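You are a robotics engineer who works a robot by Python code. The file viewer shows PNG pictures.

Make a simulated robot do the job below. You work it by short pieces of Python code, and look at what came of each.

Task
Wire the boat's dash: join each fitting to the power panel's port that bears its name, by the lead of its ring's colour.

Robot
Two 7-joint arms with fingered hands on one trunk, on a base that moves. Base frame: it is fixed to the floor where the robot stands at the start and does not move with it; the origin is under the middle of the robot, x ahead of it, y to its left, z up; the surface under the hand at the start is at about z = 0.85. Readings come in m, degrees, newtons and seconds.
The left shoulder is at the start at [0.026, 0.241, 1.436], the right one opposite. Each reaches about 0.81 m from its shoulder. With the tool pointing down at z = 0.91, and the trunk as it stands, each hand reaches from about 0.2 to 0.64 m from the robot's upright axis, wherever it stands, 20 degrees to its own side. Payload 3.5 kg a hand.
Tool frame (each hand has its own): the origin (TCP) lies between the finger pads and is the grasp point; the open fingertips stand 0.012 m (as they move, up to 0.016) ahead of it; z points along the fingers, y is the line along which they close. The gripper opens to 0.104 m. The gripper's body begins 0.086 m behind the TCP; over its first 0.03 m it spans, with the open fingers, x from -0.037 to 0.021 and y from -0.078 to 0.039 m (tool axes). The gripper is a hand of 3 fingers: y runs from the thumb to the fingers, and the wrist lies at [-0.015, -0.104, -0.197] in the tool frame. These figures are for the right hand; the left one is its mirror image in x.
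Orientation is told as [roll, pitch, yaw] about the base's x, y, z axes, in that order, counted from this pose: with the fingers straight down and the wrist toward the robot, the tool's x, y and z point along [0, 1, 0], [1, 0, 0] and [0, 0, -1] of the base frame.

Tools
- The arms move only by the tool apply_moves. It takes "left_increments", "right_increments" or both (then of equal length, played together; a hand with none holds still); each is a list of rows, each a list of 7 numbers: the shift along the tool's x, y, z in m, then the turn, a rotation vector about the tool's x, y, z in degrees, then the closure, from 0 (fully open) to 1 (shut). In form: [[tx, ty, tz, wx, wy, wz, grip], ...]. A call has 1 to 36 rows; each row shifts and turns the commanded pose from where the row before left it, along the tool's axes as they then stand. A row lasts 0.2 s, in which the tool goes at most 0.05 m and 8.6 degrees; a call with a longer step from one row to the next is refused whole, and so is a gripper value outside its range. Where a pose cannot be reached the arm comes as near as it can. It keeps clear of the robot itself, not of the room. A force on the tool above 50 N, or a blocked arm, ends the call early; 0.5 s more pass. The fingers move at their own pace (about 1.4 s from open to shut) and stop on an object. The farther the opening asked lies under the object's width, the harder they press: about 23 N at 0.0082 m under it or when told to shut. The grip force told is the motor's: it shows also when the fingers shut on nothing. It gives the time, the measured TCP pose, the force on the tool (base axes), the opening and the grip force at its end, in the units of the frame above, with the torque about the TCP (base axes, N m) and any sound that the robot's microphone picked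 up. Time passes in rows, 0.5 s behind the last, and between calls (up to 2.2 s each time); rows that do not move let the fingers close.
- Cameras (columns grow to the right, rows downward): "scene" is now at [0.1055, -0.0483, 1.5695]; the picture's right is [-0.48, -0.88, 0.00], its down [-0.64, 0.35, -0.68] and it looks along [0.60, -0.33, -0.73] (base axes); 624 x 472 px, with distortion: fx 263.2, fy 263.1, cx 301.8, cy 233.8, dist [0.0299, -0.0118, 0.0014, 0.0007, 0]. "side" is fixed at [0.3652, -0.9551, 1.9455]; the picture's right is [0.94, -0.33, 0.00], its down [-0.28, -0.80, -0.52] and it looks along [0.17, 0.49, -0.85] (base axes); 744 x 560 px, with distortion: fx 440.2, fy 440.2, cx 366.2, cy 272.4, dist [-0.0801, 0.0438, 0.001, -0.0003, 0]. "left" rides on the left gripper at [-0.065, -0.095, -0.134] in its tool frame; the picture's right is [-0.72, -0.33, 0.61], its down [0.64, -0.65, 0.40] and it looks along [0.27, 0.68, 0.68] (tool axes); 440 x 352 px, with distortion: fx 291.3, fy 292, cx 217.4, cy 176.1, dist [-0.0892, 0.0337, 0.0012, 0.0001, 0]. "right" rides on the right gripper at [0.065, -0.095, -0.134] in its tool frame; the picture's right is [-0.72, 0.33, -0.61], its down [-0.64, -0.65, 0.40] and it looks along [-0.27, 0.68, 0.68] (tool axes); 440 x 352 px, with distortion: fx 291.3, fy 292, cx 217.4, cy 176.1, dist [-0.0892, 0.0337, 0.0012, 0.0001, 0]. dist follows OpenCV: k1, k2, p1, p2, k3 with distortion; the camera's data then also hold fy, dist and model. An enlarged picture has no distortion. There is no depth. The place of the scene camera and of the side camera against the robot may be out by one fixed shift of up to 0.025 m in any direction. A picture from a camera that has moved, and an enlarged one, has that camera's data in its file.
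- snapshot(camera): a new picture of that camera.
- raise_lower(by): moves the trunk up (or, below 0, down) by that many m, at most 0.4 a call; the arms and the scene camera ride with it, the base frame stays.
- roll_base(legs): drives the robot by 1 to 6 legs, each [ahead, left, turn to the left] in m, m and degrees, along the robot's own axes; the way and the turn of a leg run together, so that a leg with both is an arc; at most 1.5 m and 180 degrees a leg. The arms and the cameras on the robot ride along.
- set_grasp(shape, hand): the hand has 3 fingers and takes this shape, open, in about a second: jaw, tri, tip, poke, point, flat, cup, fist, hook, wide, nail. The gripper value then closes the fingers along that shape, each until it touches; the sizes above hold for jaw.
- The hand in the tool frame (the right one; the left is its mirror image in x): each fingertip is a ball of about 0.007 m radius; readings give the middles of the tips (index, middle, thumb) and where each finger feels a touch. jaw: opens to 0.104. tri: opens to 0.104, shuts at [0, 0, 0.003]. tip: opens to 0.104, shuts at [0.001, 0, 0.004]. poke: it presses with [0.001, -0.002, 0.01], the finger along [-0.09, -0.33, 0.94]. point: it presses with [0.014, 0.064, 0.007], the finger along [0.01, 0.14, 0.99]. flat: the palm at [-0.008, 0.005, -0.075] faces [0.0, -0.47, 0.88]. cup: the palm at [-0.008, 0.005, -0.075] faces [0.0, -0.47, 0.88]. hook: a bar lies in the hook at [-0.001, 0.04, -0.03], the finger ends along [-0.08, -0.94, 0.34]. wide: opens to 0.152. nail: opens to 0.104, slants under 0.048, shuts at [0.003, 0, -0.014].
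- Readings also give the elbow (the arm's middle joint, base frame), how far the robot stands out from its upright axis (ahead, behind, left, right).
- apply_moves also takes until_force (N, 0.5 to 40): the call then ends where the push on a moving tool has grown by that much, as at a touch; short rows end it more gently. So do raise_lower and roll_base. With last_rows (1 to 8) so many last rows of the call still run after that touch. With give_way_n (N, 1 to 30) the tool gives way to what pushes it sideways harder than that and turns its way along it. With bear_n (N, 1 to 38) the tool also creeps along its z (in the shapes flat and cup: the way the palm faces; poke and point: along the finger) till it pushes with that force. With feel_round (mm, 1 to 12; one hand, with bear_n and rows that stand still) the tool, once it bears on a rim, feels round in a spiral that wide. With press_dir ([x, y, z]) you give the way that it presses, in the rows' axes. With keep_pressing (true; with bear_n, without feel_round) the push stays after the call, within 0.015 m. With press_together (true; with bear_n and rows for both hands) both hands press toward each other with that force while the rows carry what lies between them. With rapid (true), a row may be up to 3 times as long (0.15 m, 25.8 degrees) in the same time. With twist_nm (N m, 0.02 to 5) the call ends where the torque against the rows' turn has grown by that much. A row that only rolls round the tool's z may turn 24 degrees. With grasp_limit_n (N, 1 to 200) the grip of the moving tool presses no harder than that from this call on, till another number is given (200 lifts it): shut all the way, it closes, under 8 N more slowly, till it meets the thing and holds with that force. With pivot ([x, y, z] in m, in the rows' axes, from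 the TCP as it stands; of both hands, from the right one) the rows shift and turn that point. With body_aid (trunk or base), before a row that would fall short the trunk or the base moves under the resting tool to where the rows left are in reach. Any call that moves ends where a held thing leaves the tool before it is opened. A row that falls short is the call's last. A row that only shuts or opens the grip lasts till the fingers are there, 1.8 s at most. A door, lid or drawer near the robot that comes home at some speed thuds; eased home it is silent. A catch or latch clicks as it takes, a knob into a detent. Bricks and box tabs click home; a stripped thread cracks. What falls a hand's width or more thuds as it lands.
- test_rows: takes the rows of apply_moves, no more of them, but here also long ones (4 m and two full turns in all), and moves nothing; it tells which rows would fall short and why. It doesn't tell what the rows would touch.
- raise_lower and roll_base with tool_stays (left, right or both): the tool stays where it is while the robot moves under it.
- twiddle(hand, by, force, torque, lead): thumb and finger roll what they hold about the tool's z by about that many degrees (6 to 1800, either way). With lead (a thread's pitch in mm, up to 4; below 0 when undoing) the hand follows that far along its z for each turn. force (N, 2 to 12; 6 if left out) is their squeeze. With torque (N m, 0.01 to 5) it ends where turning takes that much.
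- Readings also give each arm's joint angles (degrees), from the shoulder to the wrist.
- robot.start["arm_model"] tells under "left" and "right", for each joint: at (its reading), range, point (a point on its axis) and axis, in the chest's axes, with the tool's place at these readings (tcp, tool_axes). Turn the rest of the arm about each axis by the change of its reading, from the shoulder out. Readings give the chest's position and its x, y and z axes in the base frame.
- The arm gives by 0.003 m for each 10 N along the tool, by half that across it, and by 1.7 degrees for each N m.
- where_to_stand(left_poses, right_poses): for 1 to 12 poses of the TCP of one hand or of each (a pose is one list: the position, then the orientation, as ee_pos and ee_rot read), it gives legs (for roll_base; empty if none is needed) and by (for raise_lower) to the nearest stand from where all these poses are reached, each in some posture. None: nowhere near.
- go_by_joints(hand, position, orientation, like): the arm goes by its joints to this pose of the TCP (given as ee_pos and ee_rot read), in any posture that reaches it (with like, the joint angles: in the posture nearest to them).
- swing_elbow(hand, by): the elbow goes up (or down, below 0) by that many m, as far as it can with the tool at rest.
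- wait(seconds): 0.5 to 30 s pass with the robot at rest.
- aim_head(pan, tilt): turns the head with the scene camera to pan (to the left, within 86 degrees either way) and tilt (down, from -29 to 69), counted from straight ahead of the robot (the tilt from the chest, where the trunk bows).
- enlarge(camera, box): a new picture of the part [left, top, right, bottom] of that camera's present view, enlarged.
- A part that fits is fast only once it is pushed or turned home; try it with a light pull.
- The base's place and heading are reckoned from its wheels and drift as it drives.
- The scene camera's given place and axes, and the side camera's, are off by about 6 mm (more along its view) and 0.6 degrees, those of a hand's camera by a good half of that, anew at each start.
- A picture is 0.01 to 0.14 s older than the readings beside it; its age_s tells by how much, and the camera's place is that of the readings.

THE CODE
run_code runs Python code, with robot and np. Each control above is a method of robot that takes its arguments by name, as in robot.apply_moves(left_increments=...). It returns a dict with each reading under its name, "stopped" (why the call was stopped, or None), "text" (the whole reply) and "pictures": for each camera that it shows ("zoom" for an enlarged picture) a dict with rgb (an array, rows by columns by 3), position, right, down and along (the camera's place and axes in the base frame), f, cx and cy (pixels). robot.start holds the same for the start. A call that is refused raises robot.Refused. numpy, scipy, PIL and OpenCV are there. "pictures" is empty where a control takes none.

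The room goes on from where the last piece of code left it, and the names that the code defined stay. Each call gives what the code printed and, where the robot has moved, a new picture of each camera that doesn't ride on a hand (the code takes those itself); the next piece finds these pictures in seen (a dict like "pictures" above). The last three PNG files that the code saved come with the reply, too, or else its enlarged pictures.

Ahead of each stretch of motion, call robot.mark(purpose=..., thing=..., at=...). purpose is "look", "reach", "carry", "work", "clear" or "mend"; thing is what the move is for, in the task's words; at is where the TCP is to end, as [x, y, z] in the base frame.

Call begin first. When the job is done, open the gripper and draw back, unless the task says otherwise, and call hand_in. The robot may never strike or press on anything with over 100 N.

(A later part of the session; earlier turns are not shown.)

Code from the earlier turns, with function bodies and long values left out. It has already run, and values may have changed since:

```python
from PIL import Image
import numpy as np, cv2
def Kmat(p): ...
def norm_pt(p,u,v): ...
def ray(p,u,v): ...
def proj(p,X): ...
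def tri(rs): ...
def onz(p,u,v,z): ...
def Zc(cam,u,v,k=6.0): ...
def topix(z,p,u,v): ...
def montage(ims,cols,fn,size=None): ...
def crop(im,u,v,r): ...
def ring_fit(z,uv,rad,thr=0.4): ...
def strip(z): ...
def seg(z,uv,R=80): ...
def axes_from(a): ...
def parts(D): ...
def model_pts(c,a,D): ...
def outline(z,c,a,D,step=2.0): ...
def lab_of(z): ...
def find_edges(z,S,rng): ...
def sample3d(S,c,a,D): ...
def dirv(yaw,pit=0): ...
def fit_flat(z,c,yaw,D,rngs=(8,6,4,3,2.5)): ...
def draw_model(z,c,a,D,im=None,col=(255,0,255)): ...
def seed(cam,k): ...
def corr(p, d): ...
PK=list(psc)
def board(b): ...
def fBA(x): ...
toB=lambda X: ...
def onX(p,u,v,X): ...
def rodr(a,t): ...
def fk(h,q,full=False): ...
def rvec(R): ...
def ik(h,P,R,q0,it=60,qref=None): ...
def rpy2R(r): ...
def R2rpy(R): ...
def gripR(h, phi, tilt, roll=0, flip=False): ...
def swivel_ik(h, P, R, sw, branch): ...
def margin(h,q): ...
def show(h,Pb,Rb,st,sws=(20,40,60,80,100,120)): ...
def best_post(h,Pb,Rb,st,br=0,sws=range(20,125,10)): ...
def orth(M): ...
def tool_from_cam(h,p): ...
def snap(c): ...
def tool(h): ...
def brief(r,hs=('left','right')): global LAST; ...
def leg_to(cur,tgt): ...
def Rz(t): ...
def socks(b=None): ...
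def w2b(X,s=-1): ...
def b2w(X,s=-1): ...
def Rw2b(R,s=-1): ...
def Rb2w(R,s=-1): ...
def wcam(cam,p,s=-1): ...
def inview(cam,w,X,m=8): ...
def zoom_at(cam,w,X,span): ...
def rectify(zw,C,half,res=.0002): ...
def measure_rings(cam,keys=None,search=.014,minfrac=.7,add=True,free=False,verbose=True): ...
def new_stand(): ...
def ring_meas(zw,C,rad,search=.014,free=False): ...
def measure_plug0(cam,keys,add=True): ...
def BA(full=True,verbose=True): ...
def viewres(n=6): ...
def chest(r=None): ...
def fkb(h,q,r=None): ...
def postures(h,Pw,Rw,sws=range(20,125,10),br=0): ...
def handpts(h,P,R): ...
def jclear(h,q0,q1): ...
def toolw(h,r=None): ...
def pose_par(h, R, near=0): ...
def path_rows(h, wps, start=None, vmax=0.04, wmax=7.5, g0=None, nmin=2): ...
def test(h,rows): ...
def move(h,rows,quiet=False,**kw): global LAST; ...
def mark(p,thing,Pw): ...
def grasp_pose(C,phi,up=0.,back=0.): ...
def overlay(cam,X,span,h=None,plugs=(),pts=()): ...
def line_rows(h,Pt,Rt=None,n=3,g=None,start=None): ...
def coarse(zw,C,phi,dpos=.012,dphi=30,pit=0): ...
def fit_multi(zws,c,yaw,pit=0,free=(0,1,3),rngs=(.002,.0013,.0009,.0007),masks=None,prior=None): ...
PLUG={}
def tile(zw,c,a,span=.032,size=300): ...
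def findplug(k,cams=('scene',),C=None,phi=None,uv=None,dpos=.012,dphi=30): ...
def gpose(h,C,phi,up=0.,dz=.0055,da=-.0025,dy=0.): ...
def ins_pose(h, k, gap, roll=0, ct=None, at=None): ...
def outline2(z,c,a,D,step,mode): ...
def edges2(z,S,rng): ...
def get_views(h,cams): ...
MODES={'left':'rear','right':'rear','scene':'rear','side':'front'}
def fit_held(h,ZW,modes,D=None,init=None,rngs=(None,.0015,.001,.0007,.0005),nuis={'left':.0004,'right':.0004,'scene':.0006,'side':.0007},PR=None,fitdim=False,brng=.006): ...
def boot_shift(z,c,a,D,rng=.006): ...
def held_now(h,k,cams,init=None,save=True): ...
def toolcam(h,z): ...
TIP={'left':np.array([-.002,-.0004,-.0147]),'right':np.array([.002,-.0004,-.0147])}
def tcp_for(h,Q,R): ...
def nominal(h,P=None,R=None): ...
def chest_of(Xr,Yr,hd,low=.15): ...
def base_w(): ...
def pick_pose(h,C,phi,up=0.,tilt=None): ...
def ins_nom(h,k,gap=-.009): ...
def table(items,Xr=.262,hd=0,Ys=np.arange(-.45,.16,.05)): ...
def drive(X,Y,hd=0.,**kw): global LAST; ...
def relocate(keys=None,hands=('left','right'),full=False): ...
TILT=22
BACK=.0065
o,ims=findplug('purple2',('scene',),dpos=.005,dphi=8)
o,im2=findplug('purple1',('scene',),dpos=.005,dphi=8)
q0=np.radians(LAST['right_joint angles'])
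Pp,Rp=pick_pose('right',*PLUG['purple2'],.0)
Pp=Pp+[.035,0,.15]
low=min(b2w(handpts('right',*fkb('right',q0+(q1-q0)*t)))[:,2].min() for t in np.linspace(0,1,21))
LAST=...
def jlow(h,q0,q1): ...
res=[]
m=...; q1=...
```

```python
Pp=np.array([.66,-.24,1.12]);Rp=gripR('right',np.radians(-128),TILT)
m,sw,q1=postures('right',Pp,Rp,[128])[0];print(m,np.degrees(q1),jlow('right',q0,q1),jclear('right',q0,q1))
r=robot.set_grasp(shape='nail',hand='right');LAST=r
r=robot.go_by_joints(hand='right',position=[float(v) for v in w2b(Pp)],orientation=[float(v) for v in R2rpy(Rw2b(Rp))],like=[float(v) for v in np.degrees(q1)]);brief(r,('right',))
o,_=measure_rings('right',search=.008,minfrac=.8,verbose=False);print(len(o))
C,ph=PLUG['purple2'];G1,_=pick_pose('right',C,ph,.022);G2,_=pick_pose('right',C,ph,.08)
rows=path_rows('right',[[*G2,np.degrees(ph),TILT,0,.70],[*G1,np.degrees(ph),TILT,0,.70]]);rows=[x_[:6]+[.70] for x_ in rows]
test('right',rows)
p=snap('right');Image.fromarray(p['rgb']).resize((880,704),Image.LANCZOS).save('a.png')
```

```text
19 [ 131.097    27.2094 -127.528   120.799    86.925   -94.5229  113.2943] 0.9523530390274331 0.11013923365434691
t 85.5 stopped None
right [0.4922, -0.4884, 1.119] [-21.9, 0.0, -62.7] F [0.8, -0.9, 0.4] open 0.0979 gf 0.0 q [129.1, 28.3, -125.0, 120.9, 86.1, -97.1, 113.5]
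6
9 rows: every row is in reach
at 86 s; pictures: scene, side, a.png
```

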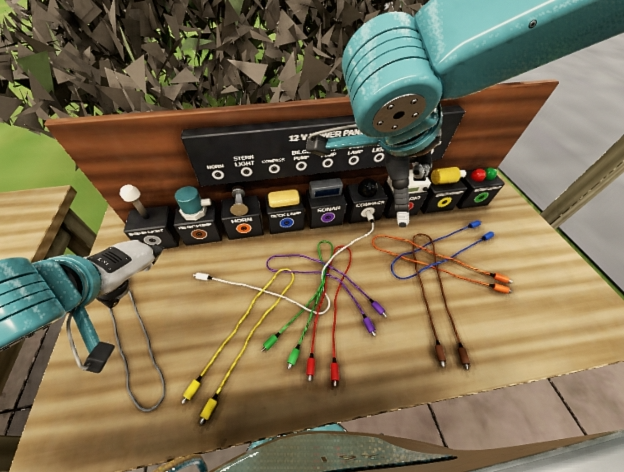

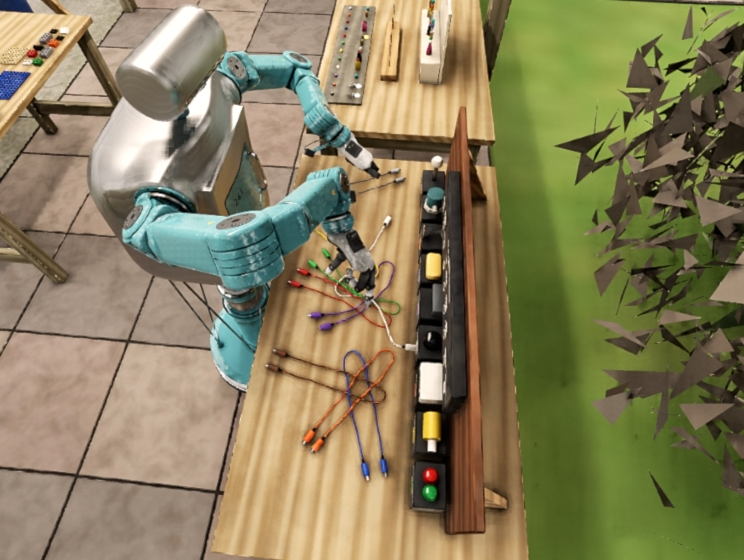

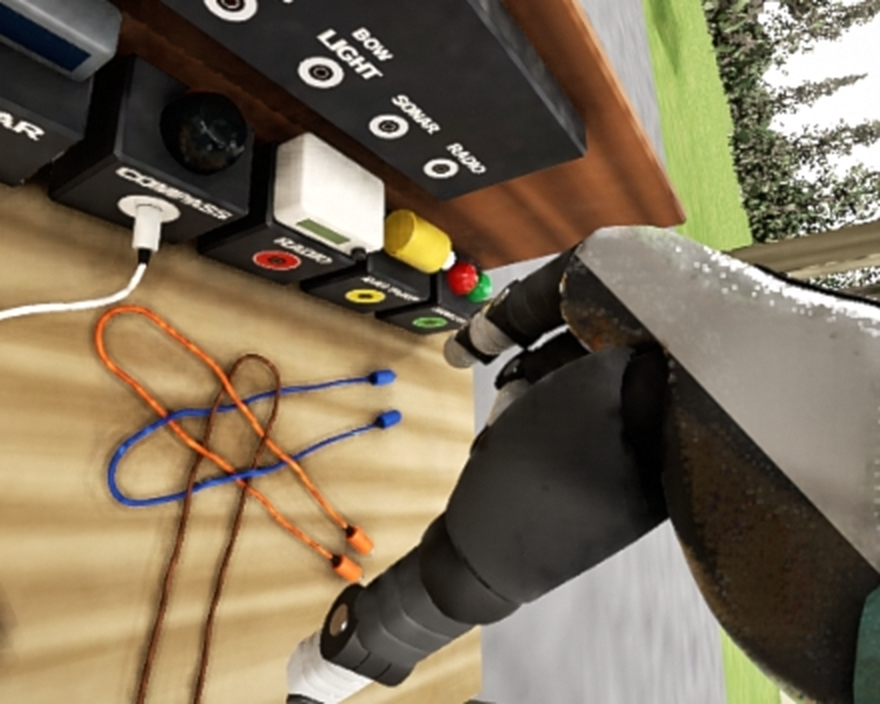

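```python
def finger_spheres(h,op):
    x0=TIP[h][0];yt=op/2+.007;o=[]
    for a,b,ra,rb in (((-yt,-.015),(-yt-.0235,-.023),.0075,.0095),((yt,-.014),(yt+.0145,-.020),.0075,.009),((yt+.0145,-.020),(yt+.032,-.037),.009,.0095),((-yt-.0235,-.023),(-yt-.02,-.05),.0095,.01)):
        for t in np.linspace(0,1,5): o.append([x0,a[0]+(b[0]-a[0])*t,a[1]+(b[1]-a[1])*t,ra+(rb-ra)*t])
    return np.array(o)
def cyl_dist(Q,C,a,s0=-.014,s1=.014,r=.0075):
    d=Q-C;s=d@a;rad=np.linalg.norm(d-np.outer(s,a),axis=1)
    ds=np.maximum(s0-s,s-s1);dr=rad-r
    return np.where((ds<0)&(dr<0),np.maximum(ds,dr),np.hypot(np.maximum(ds,0),np.maximum(dr,0)))
LOOSE=set(PK)-{'white2'}
def pick_pose(h,C,phi,up=0.,mis=0.,back=None):
    R=gripR(h,phi+np.radians(mis),TILT);Q=C-(BACK if back is None else back)*dirv(phi)+[0,0,.0010]
    return Q-R@(TIP[h]+[0,-.0005,0])-R[:,2]*up/np.cos(np.radians(TILT)),R
def pick_clear(h,k,mis,op=.028,back=None):
    P,R=pick_pose(h,*PLUG[k],0,mis,back);best=(9,None)
    for o in (op,.012):
        S=finger_spheres(h,o);Q=P+S[:,:3]@R.T
        for j in LOOSE-{k}:
            d=(cyl_dist(Q,PLUG[j][0],dirv(PLUG[j][1]))-S[:,3]).min()
            if d<best[0]:best=(round(d*1000,1),j)
        d=(.8288-Q[:,0]-S[:,3]).min()
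        if d<best[0]:best=(round(d*1000,1),'wall')
    return best
def pick_opts(h,k):
    for mis in (-20,-10,0,10,20): print(k,'mis',mis,'clear',pick_clear(h,k,mis),'margin',max([p[0] for p in postures(h,*pick_pose(h,*PLUG[k],0,mis),range(20,135,10))] or [-99]))
pick_opts('right','purple2');pick_opts('right','purple1')
```

```text
purple2 mis -20 clear (np.float64(213.2), 'wall') margin 15
purple2 mis -10 clear (np.float64(205.6), 'wall') margin 18
purple2 mis 0 clear (np.float64(198.7), 'wall') margin 17
purple2 mis 10 clear (np.float64(-5.9), 'purple1') margin 17
purple2 mis 20 clear (np.float64(-9.1), 'purple1') margin 16
purple1 mis -20 clear (np.float64(238.7), 'wall') margin 3
purple1 mis -10 clear (np.float64(-0.5), 'purple2') margin 6
purple1 mis 0 clear (np.float64(-6.0), 'purple2') margin 11
purple1 mis 10 clear (np.float64(-9.3), 'purple2') margin 13
purple1 mis 20 clear (np.float64(-9.2), 'purple2') margin 17
at 86 s; pictures: none, as the robot has not moved
```

```python
def pick_clear(h,k,mis,op=.028,back=None):
    P,R=pick_pose(h,*PLUG[k],0,mis,back);best=(9,None)
    for o in (op,.012):
        S=finger_spheres(h,o);Q=P+S[:,:3]@R.T
        for j in LOOSE-{k}:
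            d=(cyl_dist(Q,PLUG[j][0],dirv(PLUG[j][1]))-S[:,3]).min()
            if d<best[0]:best=(d,j)
        d=(.8288-Q[:,0]-S[:,3]).min()
        if d<best[0]:best=(d,'wall')
    return round(float(best[0])*1000,1),best[1]
pick_opts('right','purple2')
def unwrap(h,deg):
    n=80 if h=='left' else -80
    return (deg-n+180)%360-180+n
GO=.73
def hover(h,k,mis=0,via=(),up=.02,back=None,go=True,pre=()):
    C,ph=PLUG[k];phd=unwrap(h,np.degrees(ph)+mis)
    G1,_=pick_pose(h,C,ph,up,mis,back);G2,_=pick_pose(h,C,ph,up+.045,mis,back)
    rows=list(pre)+path_rows(h,[list(v) for v in via]+[[*G2,phd,TILT,0,GO],[*G1,phd,TILT,0,GO]],g0=GO)
    mark('reach',k[:-1]+' lead',pick_pose(h,C,ph,0,mis,back)[0])
    if test(h,rows) and go:
        r=move(h,rows);print('err',np.round((toolw(h)[0]-G1)*1000,1),r[h+'_fingertips']);return r
r=hover('right','purple2',-8)
C,ph=PLUG['purple2']
o,_=measure_rings('right',search=.008,minfrac=.8)
o,ims=findplug('purple2',('right','scene'),dpos=.006,dphi=8);PLUG['purple2']=(C,ph)
montage([cv2.resize(overlay('right',C+[0,0,.012],.08,'right',[(C,dirv(ph))]),(600,480))]+ims,3,'a.png')
```

```text
purple2 mis -20 clear (13.1, 'purple1') margin 15
purple2 mis -10 clear (7.8, 'purple1') margin 18
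purple2 mis 0 clear (0.8, 'purple1') margin 17
purple2 mis 10 clear (-5.9, 'purple1') margin 17
purple2 mis 20 clear (-9.1, 'purple1') margin 16
10 rows: every row is in reach
t 91.1 stopped None
right [0.4406, -0.4418, 0.8654] [-22.1, 0.2, -96.4] F [0.1, -0.3, -0.3] open 0.0291 gf 0.0 q [89.0, 16.3, -130.7, 99.5, 81.2, -91.6, 152.8]
  * right joints allow a turn about the tool's z of : [50.0, -110.0]
err [-0.4 -0.5 -0.1] [[0.0018, 0.0212, -0.0142], [-0.0093, -0.0039, -0.047], [0.0023, -0.0215, -0.0153]]
purple2 right [ 0.5867 -0.2189  0.8577] -155.4 score 0.63 err 0.2
purple2 scene [ 0.587  -0.2206  0.8577] -154.0 score 0.83 err 0.13
at 91 s; pictures: scene, side, a.png
```

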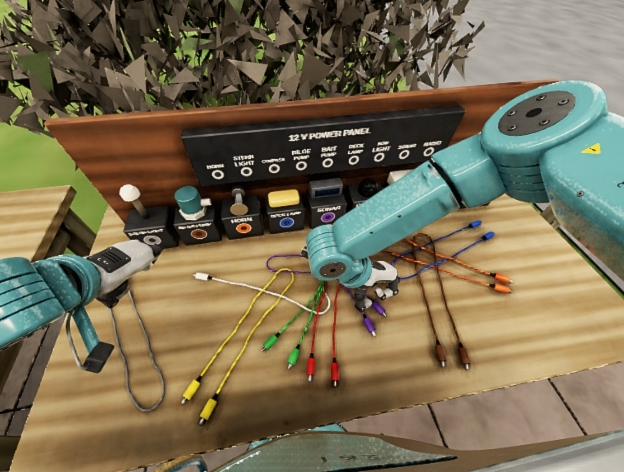

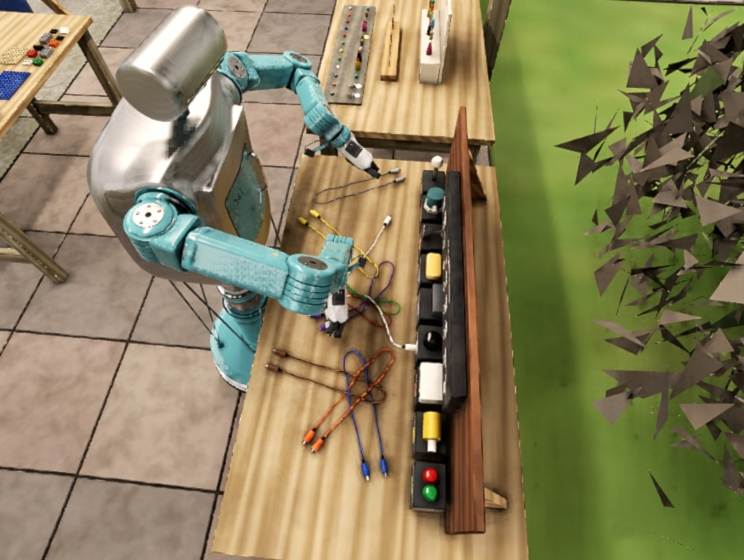

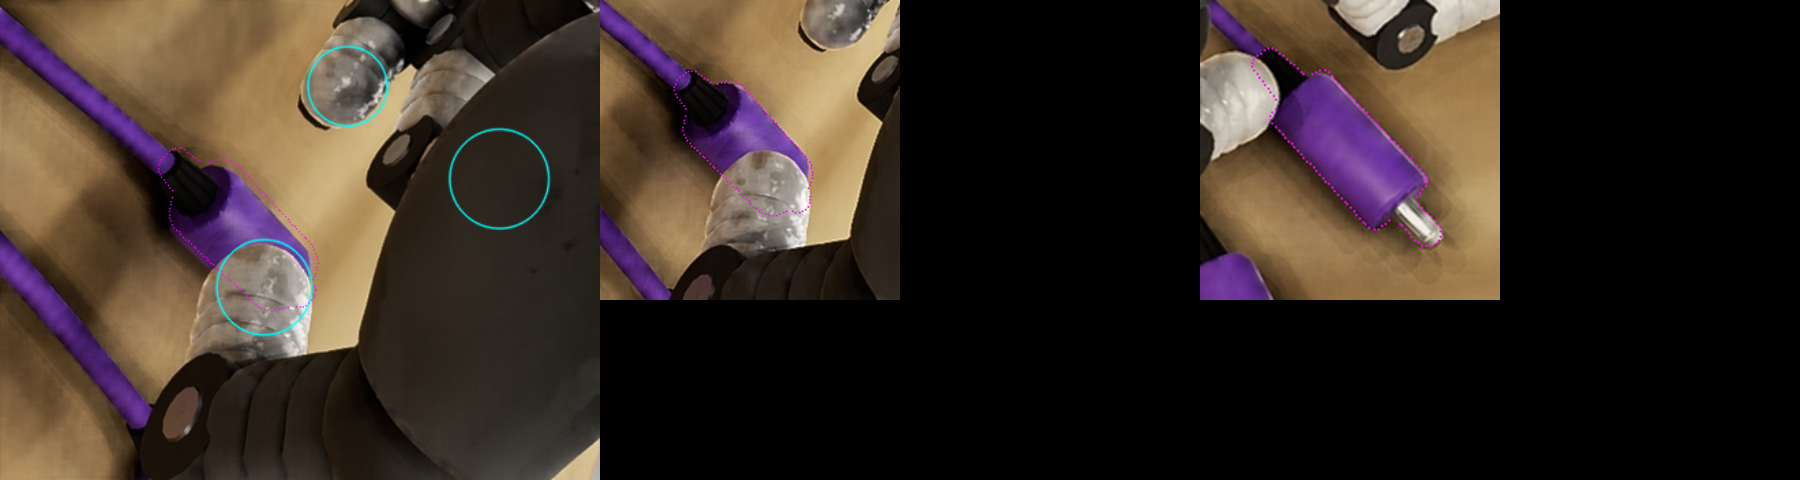

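```python
def grab(h,k,mis=0,back=None,dC=(0,0,0)):
    C,ph=PLUG[k];G,Rg=pick_pose(h,C+np.array(dC),ph,0,mis,back)
    rows=line_rows(h,G+[0,0,.004],Rg,3)+line_rows(h,G-[0,0,.005],Rg,4,start=(G+[0,0,.004],Rg))
    r=move(h,rows,quiet=True,until_force=2.5);P,R=toolw(h);dz=P[2]-G[2]
    print('touch',r.get(h+'_touch'),'dz',round(dz*1000,1),'err',np.round((P-G)[:2]*1000,1),bool(r['stopped']))
    if dz>.0022: print('too high, not closing');return None
    r=move(h,[[0,0,0,0,0,0,1.]],bear_n=2.,press_dir=[float(v) for v in R.T@[0,0,-1]],grasp_limit_n=200.);LOOSE.discard(k)
    return r
def held(h,k,cams=None,init=None,save=True,brng=.006):
    ZW,PR=get_views(h,cams or (h,));c,a,ims,x=fit_held(h,ZW,MODES,PR=PR,init=np.array([BACK,0,0,0,0]) if init is None else init[:5],brng=brng)
    if k: print('tip-socket mm',np.round((c+a*.023-socks()[k])*1000,1),'axis deg',np.round(np.degrees([np.arctan2(a[1],a[0]),np.arcsin(a[2])]),1))
    if save: montage(ims,3,'a.png')
    P,R=PR;return dict(c=c,a=a,PR=PR,ct=R.T@(c-P),at=R.T@a,x=x,ims=ims)
r=grab('right','purple2',-8,dC=(-.0002,.0007,0))
H0=held('right',None)
P,R=H0['PR'];Pt,Rt=ins_nom('right','F_sonar',.007)
rows=path_rows('right',[[*(P+[.002,0,.025]),-155,TILT,0,1],[.66,-.235,.91,-90,TILT,0,1],[.745,-.19,.905,-20,TILT,0,1],[*Pt,0,TILT,0,1]]);test('right',rows)
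```

```text
touch [None, None, [-0.0001, -0.0353, -0.0098]] dz 0.2 err [ 1.  -0.5] True
t 95.1 stopped None
right [0.4329, -0.4393, 0.8471] [-22.1, -0.4, -96.6] F [-1.5, 0.4, 5.1] open 0.0088 gf 17.5 q [83.7, 17.5, -128.0, 97.9, 76.8, -93.9, 153.5]
  * right_touch : [[0.0047, 0.0093, -0.0108], None, [0.0038, -0.0079, -0.0147]]
  * right joints allow a turn about the tool's z of : [40.0, -110.0]
held: along,y,up mm [ 5.9 -0.5 -0.7] yaw,pitch [-0.8  5.9] sd [0.9 1.2] tip sd y,z 0.7 0.91 nuis [-0.   0.3]
24 rows: every row is in reach
at 96 s; pictures: scene, side, a.png
```

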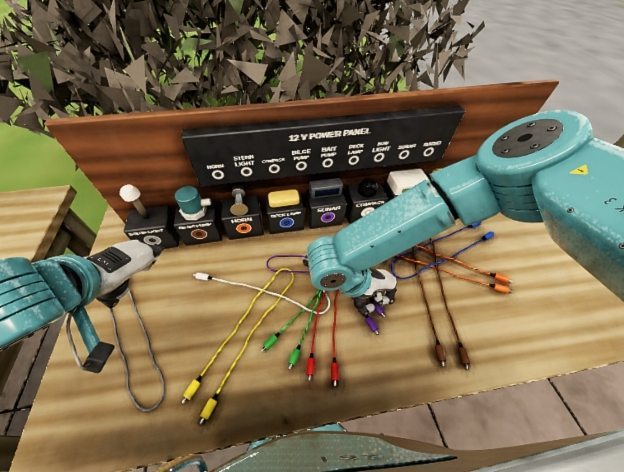

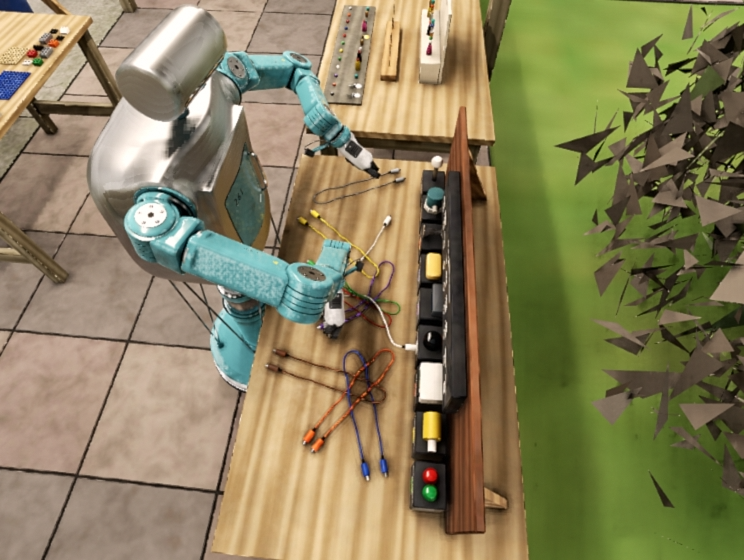

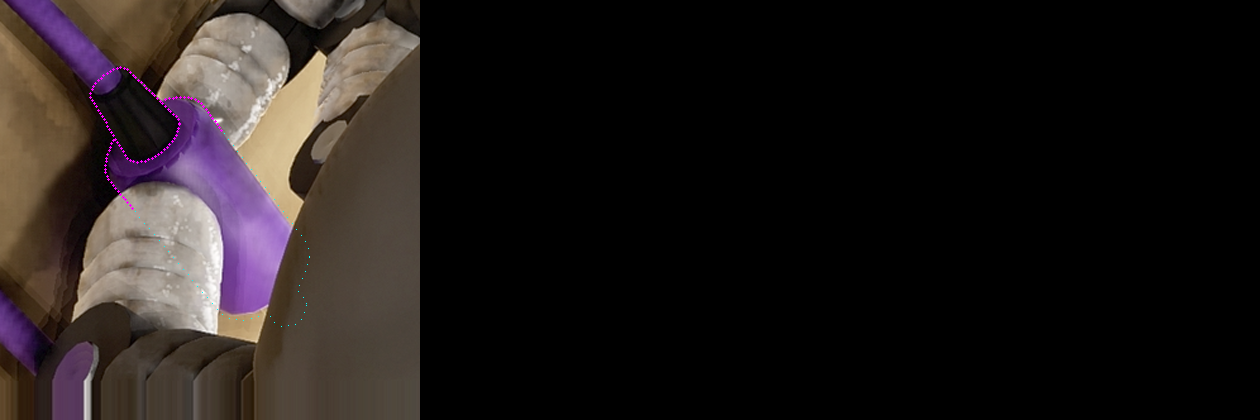

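```python
mark('carry','purple lead',Pt)
r=move('right',rows)
o,_=measure_rings('right',search=.006,minfrac=.8);BA(verbose=False);viewres(1)
H=held('right','F_sonar',('right','scene','side'),H0['x'])
```

```text
t 101.2 stopped None
right [0.6513, -0.4766, 0.8792] [-21.9, -0.1, 65.2] F [-0.6, 0.1, -1.1] open 0.0061 gf 10.4 q [95.4, 28.8, -140.0, 77.3, 6.6, 15.0, 49.1]
  * right_touch : [[0.0021, 0.0061, -0.0132], None, [-0.0006, -0.0083, -0.015]]
  * right joints allow a turn about the tool's z of : [250.0, -250.0]
right F_bilge [-5.6  0.1] r 18.0 frac 1.0 d 0.45
right F_horn [-4.5  0.1] r 18.0 frac 1.0 d 0.35
right P_horn [-1.  0.] r 12.15 frac 1.0 d 0.39
right 2 1 mean mm [-0.51  1.01] sd [0. 0.]
held: along,y,up mm [ 8.2 -0.4 -0.3] yaw,pitch [9.5 6.5] sd [0.5 0.7] tip sd y,z 0.4 0.6 nuis [ 0.3 -0.3 -0.3 -0.4  0.3  2.1]
tip-socket mm [-7.5  5.4  2.4] axis deg [9.3 6.2]
at 103 s; pictures: scene, side, a.png
```

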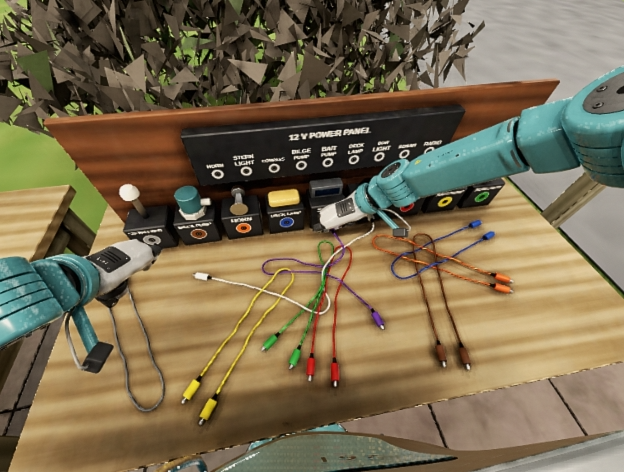

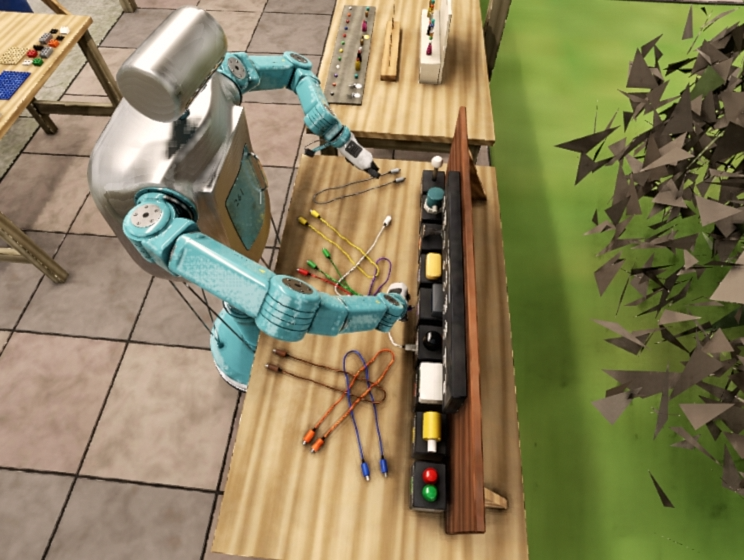

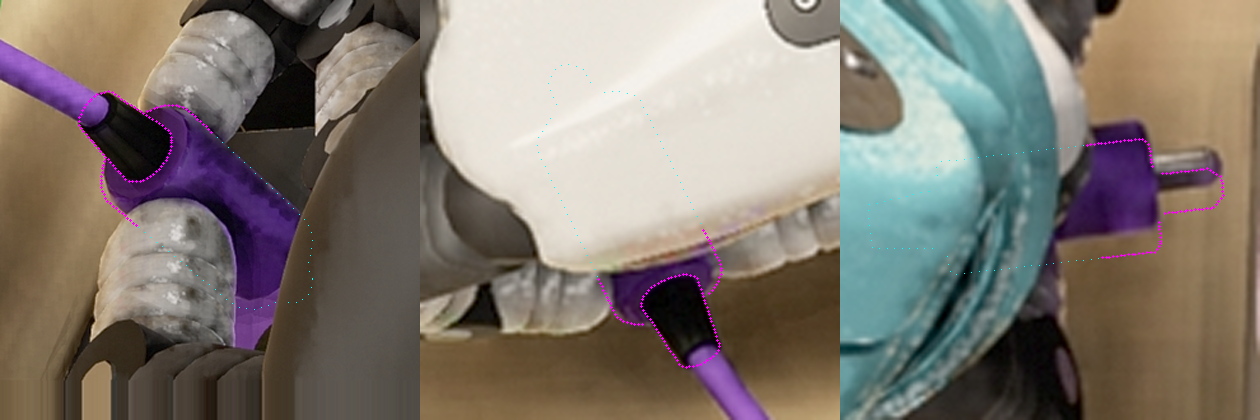

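```python
def held(h,k,cams=None,init=None,save=True,brng=.006):
    ZW,PR=get_views(h,cams or (h,));x=np.array([BACK,0,0,0,0]) if init is None else init[:5]
    rear={c:z for c,z in ZW.items() if MODES[c]=='rear'}
    c,a,ims,x=fit_held(h,rear,MODES,PR=PR,init=x,brng=brng)
    if len(rear)<len(ZW): c,a,ims,x=fit_held(h,ZW,MODES,PR=PR,init=x[:5],rngs=(.002,.0012,.0008,.0005))
    if k: print('tip-socket mm',np.round((c+a*.023-socks()[k])*1000,1),'axis deg',np.round(np.degrees([np.arctan2(a[1],a[0]),np.arcsin(a[2])]),1))
    if save: montage(ims,3,'a.png')
    P,R=PR;return dict(c=c,a=a,PR=PR,ct=R.T@(c-P),at=R.T@a,x=x,ims=ims)
def aim_pose(h,k,gap,H,keep_pitch=0.):
    # turn the hand so the plug points along X (leaving keep_pitch deg nose-up), tip gap before the socket
    P,R=H['PR'];t=dirv(0,np.radians(keep_pitch));v=np.cross(H['a'],t);n=np.linalg.norm(v)
    R2=rodr(v/n,np.arcsin(n))@R if n>1e-6 else R
    return socks()[k]-[gap,0,0]-R2@(H['ct']+.023*H['at']),R2
H=held('right','F_sonar',('right','scene','side'),H['x'],save=False)
P1,R1=aim_pose('right','F_sonar',.003,H,2.)
r=move('right',line_rows('right',P1,R1,4,start=H['PR']))
H2=held('right','F_sonar',('right','scene','side'),H['x'],save=False);montage(H['ims']+H2['ims'],3,'a.png')
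```

```text
held: along,y,up mm [ 7.8 -0.   0.3] yaw,pitch [9.4 7.2] sd [0.6 0.7] tip sd y,z 0.46 0.67 nuis [-0.   0.2 -0.1 -0.4]
held: along,y,up mm [ 7.9 -0.1  0.2] yaw,pitch [9.3 7.2] sd [0.5 0.6] tip sd y,z 0.39 0.6 nuis [-0.   0.1 -0.  -0.4  0.3  0.1]
tip-socket mm [-7.8  5.6  3.4] axis deg [9.1 7. ]
t 105.3 stopped None
right [0.6538, -0.48, 0.8776] [-17.1, -0.2, 56.3] F [1.1, -0.4, -1.8] open 0.007 gf 9.9 q [97.2, 25.8, -143.8, 75.9, 11.3, 13.4, 57.5]
  * right_touch : [[0.0023, 0.0057, -0.0127], None, [0.0001, -0.0077, -0.0153]]
  * right joints allow a turn about the tool's z of : [230.0, -80.0]
held: along,y,up mm [8.1 0.  0.3] yaw,pitch [9.  7.4] sd [0.5 0.7] tip sd y,z 0.45 0.67 nuis [-0.2  0.1 -0.1 -0.9]
held: along,y,up mm [8.2 0.2 0.2] yaw,pitch [9.3 7.2] sd [0.4 0.6] tip sd y,z 0.39 0.6 nuis [-0.3  0.1  0.  -0.8  0.3 -0.4]
tip-socket mm [-1.5 -0.4 -0.2] axis deg [-0.1  2.2]
at 105 s; pictures: scene, side, a.png
```

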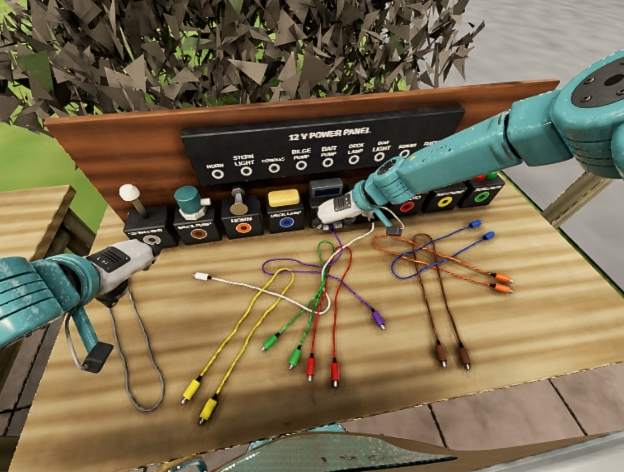

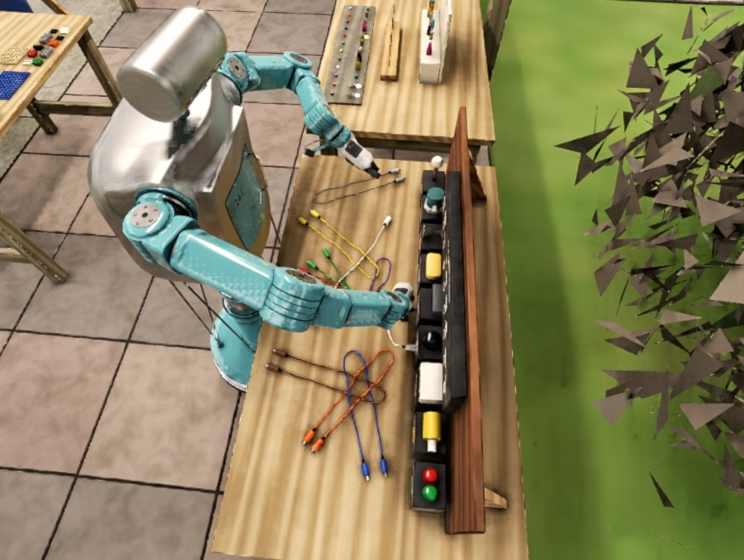

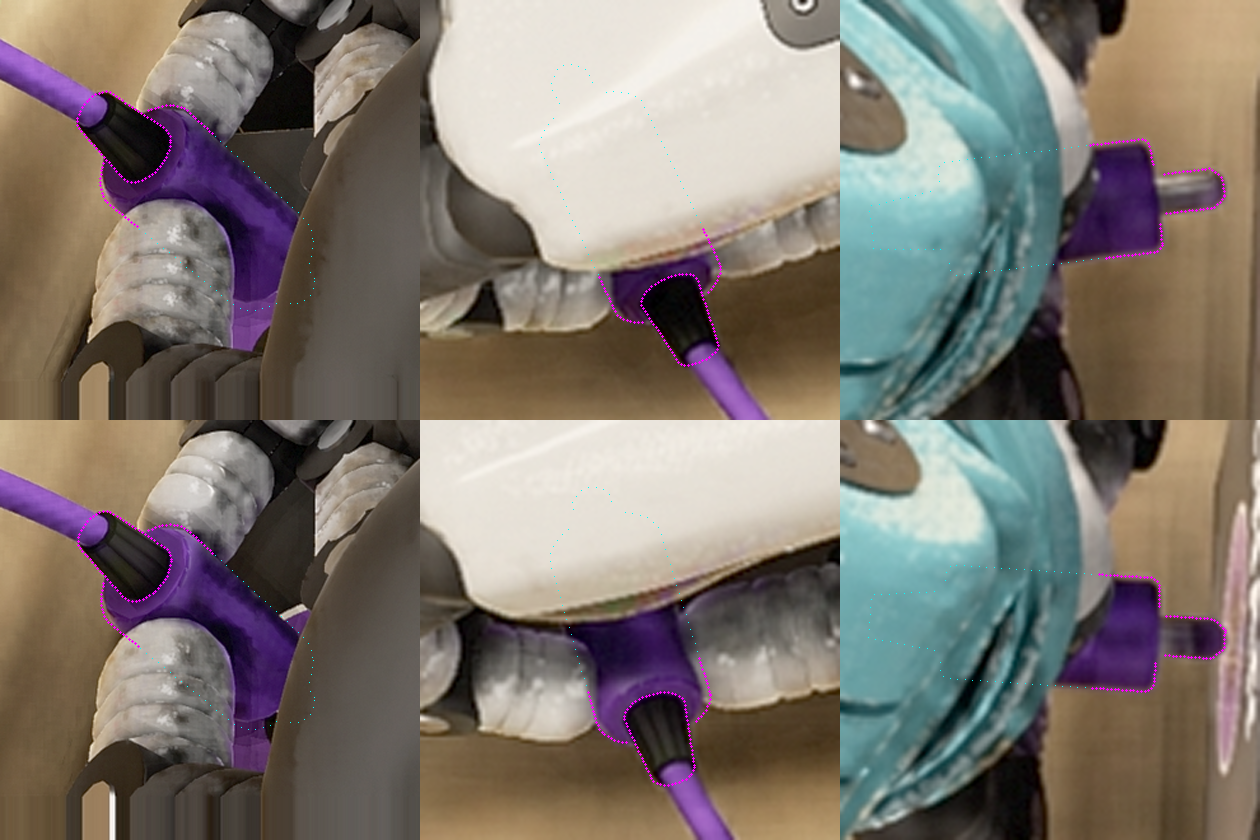

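```python
def push(h,k,H,extra=.004,fmax=18.,align=False,keep_pitch=2.):
    P,R=H['PR'];tip=H['c']+.023*H['a'];S=socks()[k];e=S-tip;rows=[];sg=1 if h=='left' else -1
    if align:
        P1,R1=aim_pose(h,k,.002,H,keep_pitch);n=int(np.clip(np.ceil(max(np.linalg.norm(P1-P)/.003,np.degrees(np.linalg.norm(rvec(R.T@R1)))/3)),2,6))
        rows+=line_rows(h,P1,R1,n,start=(P,R));P,R=P1,R1;e=np.array([.002,0,0])
    P2=P+e*[1,1,1]+[.0005,0,0];P3=P2+[.0085+extra,sg*.0015,.001]
    rows+=line_rows(h,P2,R,2,start=(P,R))+line_rows(h,P3,R,6,start=(P2,R))
    mark('work',COL[k[2:]]+' lead',P2+[.0085,0,0])
    r=move(h,rows,until_force=fmax);print('F',np.round(Rb2w(np.array(r[h+'_wrist_force'])),1),'heard',r.get('heard'));return r
COL=dict(stern='grey',bilge='brown',horn='orange',deck='blue',sonar='purple',compass='white',radio='red',bait='yellow',bow='green')
r=push('right','F_sonar',H2)
H3=held('right','F_sonar',('right','scene','side'),H2['x'])
```

```text
t 107.6 stopped None
right [0.6631, -0.4858, 0.877] [-16.8, -0.3, 56.5] F [-9.1, 3.6, 0.9] open 0.0076 gf 22.6 q [95.1, 24.9, -142.1, 71.2, 6.6, 16.4, 61.7]
  * right_touch : [[0.0028, 0.0063, -0.0131], None, [0.0, -0.008, -0.0161]]
  * right joints allow a turn about the tool's z of : [210.0, -60.0]
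F [-9.8 -0.5  0.9] heard None
held: along,y,up mm [6.4 0.4 0.7] yaw,pitch [ 9.7 10.2] sd [0.5 0.7] tip sd y,z 0.44 0.68 nuis [ 0.1  0.  -0.  -0.2]
held: along,y,up mm [6.2 0.4 0.9] yaw,pitch [9.3 9.6] sd [0.5 0.7] tip sd y,z 0.41 0.62 nuis [ 0.   0.2 -0.1 -0.3 -0.2 -0.6]
tip-socket mm [ 7.3 -1.2  1.3] axis deg [0.1 4.3]
at 108 s; pictures: scene, side, a.png
```

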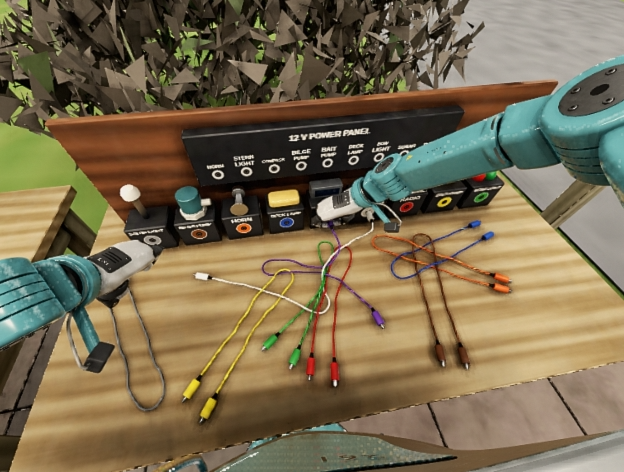

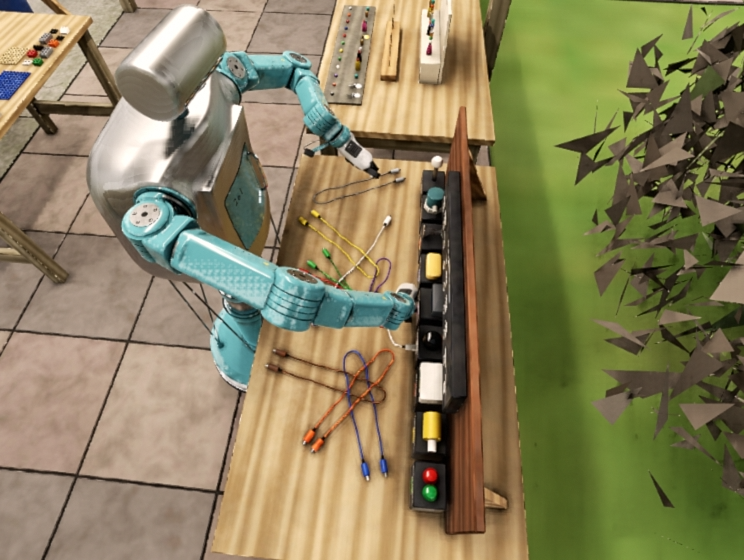

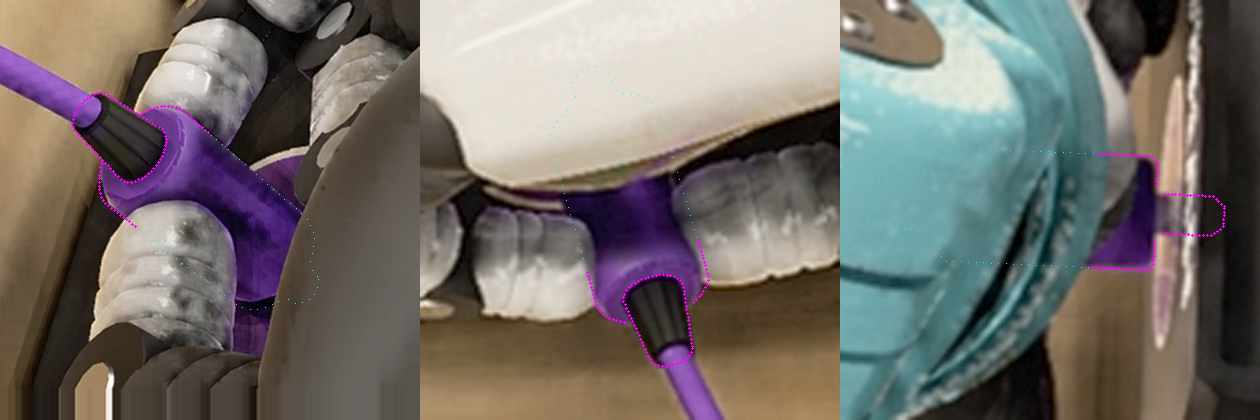

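```python
def more(h,d=.004,f=9.):
    P,R=toolw(h);r=move(h,line_rows(h,P+[d,0,0],R,3,start=(P,R)),until_force=f);print('F',np.round(Rb2w(np.array(r[h+'_wrist_force'])),1),'heard',r.get('heard'));return r
r=more('right')
H3=held('right','F_sonar',('right','scene','side'),H3['x'])
o,ims=findplug('purple1',('scene',),uv=(378,319),phi=-150,dpos=.012,dphi=25);montage(ims,1,'b.png')
pick_opts('right','purple1')
```

```text
t 108.7 stopped None
right [0.6653, -0.4851, 0.8787] [-16.8, -0.2, 56.6] F [-13.1, 4.8, 1.3] open 0.0075 gf 23.1 q [94.6, 25.2, -140.7, 70.5, 2.2, 16.9, 65.4]
  * right_touch : [[0.0032, 0.0052, -0.0133], None, [0.0, -0.0077, -0.0166]]
  * right joints allow a turn about the tool's z of : [200.0, -50.0]
  * heard : snap
F [-13.9  -1.1   1.3] heard snap
held: along,y,up mm [6.3 0.2 1. ] yaw,pitch [9.2 9.4] sd [0.5 0.7] tip sd y,z 0.45 0.68 nuis [-0.  -0.   0.1 -0.6]
held: along,y,up mm [7.1 0.4 0.5] yaw,pitch [9.2 9.2] sd [0.5 0.6] tip sd y,z 0.4 0.61 nuis [-0.1 -0.3  0.5 -0.3  1.2 -0.1]
tip-socket mm [ 9.5 -0.2  1.2] axis deg [0.1 3.9]
purple1 scene [ 0.5654 -0.212   0.8574] -168.6 score 0.99 err 0.18
purple1 mis -20 clear (78.0, 'brown1') margin 7
purple1 mis -10 clear (86.5, 'brown1') margin 11
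purple1 mis 0 clear (83.9, 'red2') margin 13
purple1 mis 10 clear (79.4, 'red2') margin 17
purple1 mis 20 clear (76.6, 'red2') margin 16
at 109 s; pictures: scene, side, a.png, b.png
```

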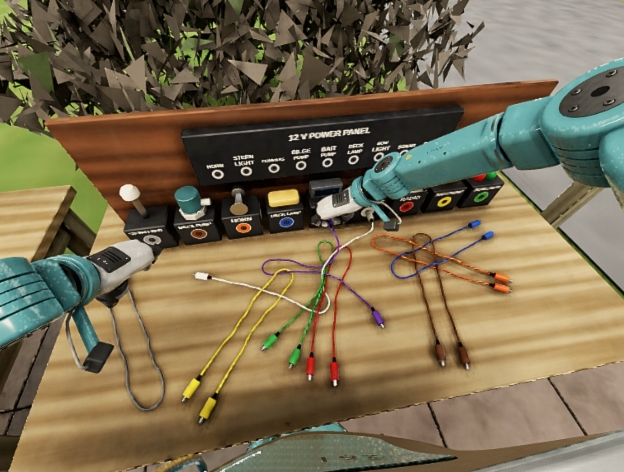

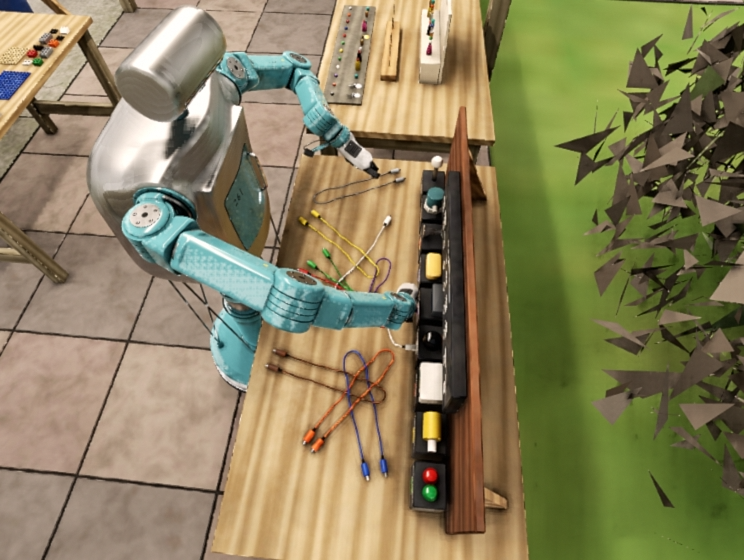

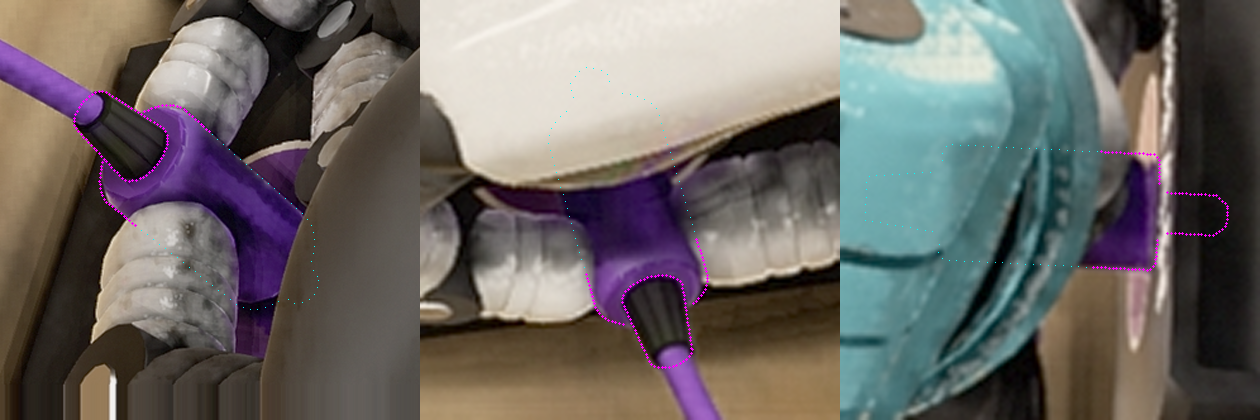

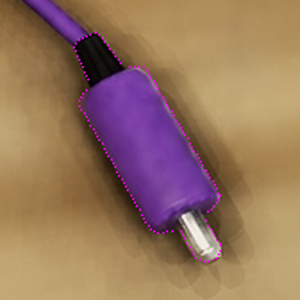

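```python
def release(h,col,up=.035,backx=.016):
    P,R=toolw(h);F=Rb2w(np.array(LAST[h+'_wrist_force']));d=np.array([min(0,F[0])*.00033,0,0])
    xp=pose_par(h,R,np.radians(80 if h=='left' else -80))
    pre=[[*[float(v) for v in R.T@d],0,0,0,1.],[0,0,0,0,0,0,GO]]
    return pre,[*(P+[-backx,0,up]),np.degrees(xp[0]),xp[1],xp[2],GO]
def let_go(h,col):
    pre,via=release(h,col);mark('clear',col+' lead',via[:3]);P,R=toolw(h)
    return pre,via
def clear_then_hover(h,col,k,mis=0,via=(),**kw):
    pre,v0=release(h,col);mark('clear',col+' lead',v0[:3])
    P,R=toolw(h);move(h,pre,quiet=True)
    return hover(h,k,mis,via=[v0]+list(via),**kw)
r=clear_then_hover('right','purple','purple1',5,via=[[.72,-.19,.945,-50,TILT,0,GO]])
def check_hover(h,k,cams=None):
    C,ph=PLUG[k];o,ims=findplug(k,cams or (h,),dpos=.005,dphi=8);PLUG[k]=(C,ph);print('hand cam - planned',np.round((o[0][0]-C)*1000,1),round(np.degrees(o[0][1]-ph),1));montage(ims,3,'a.png');return o[0][0]-C
dC=check_hover('right','purple1',('right','scene'))
```

```text
26 rows: every row is in reach
t 116.7 stopped None
right [0.4282, -0.4252, 0.8657] [-22.1, -0.2, -98.3] F [0.1, 0.3, -0.1] open 0.0283 gf 0.0 q [81.1, 20.2, -120.6, 101.4, 75.9, -101.2, 155.6]
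  * right joints allow a turn about the tool's z of : [30.0, -110.0]
err [1.6 1.1 0.8] [[0.0026, 0.0221, -0.0139], [-0.0084, -0.0032, -0.0474], [0.0018, -0.0215, -0.0151]]
purple1 right [ 0.5639 -0.2148  0.8574] -168.9 score 0.63 err 0.15
purple1 scene [ 0.5654 -0.2121  0.8574] -168.5 score 0.89 err 0.21
hand cam - planned [-1.4 -2.8  0. ] -0.2
at 117 s; pictures: scene, side, a.png
```

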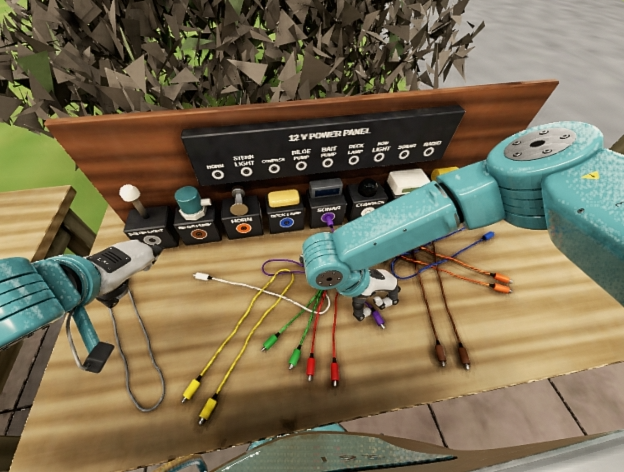

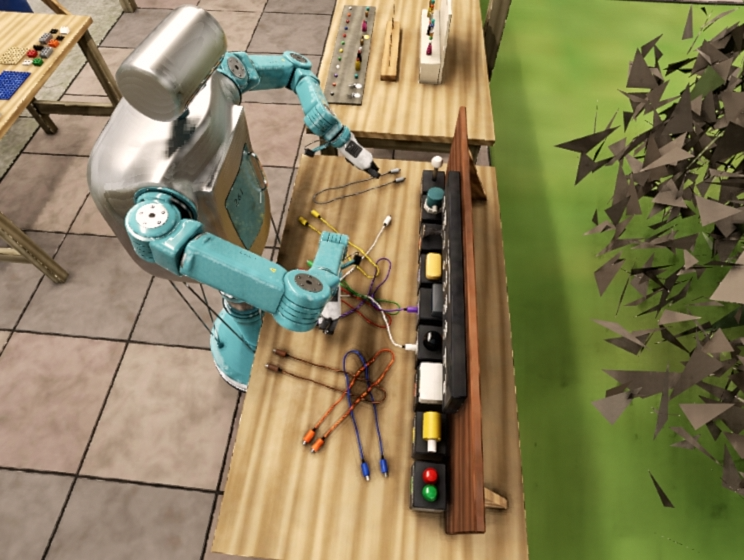

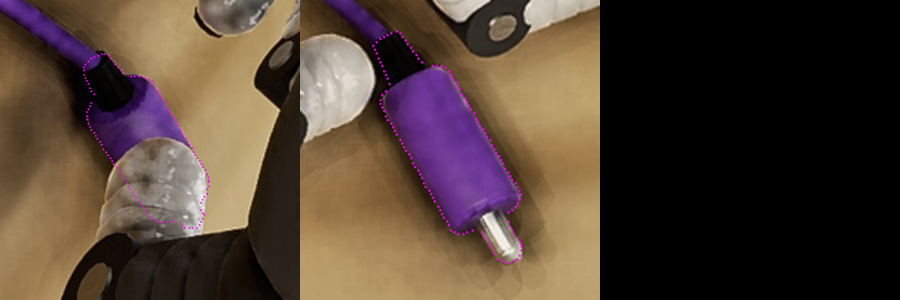

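```python
r=grab('right','purple1',5,dC=dC*.25)
H0=held('right',None,save=False)
def carry(h,k,via,gap=.008,H=None,lift=.025,go=True,**kw):
    P,R=toolw(h);xp=pose_par(h,R,np.radians(80 if h=='left' else -80));p0=np.degrees(xp[0])
    Rn=gripR(h,0,TILT);c,a=nominal(h,np.zeros(3),Rn);t=np.radians(4);al=BACK+.001 if H is None else H['x'][0]+.0015
    a2=np.array([np.cos(t),0,np.sin(t)]);Pt,Rt=ins_pose(h,k,gap,0,Rn.T@(c+a2*al),Rn.T@a2);xt=pose_par(h,Rt)
    wps=([[*(P+[0,0,lift]),p0-np.sign(p0)*4,TILT,0,1]] if lift else [])+[list(v) for v in via]+[[*(Pt+[-.022,0,.004]),0.15*via[-1][3] if len(via) else 0,xt[1],0,1],[*Pt,0,xt[1],0,1]]
    rows=path_rows(h,wps,**kw);mark('carry',COL[k[2:]]+' lead',Pt)
    if test(h,rows) and go: return move(h,rows)
if r is not None and r['right_opening']>.005:
    r=carry('right','P_sonar',[[.64,-.27,.94,-95,TILT,0,1],[.75,-.33,1.005,-30,TILT,0,1]],H=H0)
    if r: H=held('right','P_sonar',('right','scene','side'),H0['x'],save=False);montage(H['ims']+H0['ims'],4,'a.png')
```

```text
touch [[0.0052, 0.0172, -0.0076], None, None] dz 1.2 err [-0.1  0.4] True
t 120.1 stopped None
right [0.4173, -0.4255, 0.8457] [-22.0, 0.4, -98.4] F [-0.1, -0.8, 1.4] open 0.0107 gf 17.1 q [78.6, 20.6, -121.7, 101.0, 73.4, -99.3, 156.5]
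  * right_touch : [[0.0028, 0.0073, -0.0135], None, [0.002, -0.008, -0.0157]]
  * right joints allow a turn about the tool's z of : [30.0, -110.0]
held: along,y,up mm [5.6 0.2 0.5] yaw,pitch [-5.3  4.4] sd [0.9 0.9] tip sd y,z 0.72 0.78 nuis [0.2 0.1]
25 rows: every row is in reach
t 125.8 stopped None
right [0.6156, -0.666, 1.0131] [-17.9, 0.4, 65.6] F [0.2, 0.1, 0.1] open 0.0075 gf 10.5 q [88.7, 46.8, -98.5, 51.3, 135.0, -63.7, -105.5]
  * right_touch : [[0.0024, 0.0052, -0.0134], None, [0.0028, -0.0097, -0.014]]
  * right joints allow a turn about the tool's z of : [50.0, -30.0]
held: along,y,up mm [ 7.3  0.2 -1.6] yaw,pitch [-2.3  7.3] sd [0.6 0.7] tip sd y,z 0.47 0.58 nuis [-0.5  0.1 -0.6 -1.1]
held: along,y,up mm [ 7.4  0.3 -1.5] yaw,pitch [-1.2  8.7] sd [0.5 0.6] tip sd y,z 0.38 0.55 nuis [-0.5 -0.1 -0.5 -1.   0.7  0.1]
tip-socket mm [-10.3  -1.    1.3] axis deg [-1.1  4.6]
at 126 s; pictures: scene, side, a.png
```

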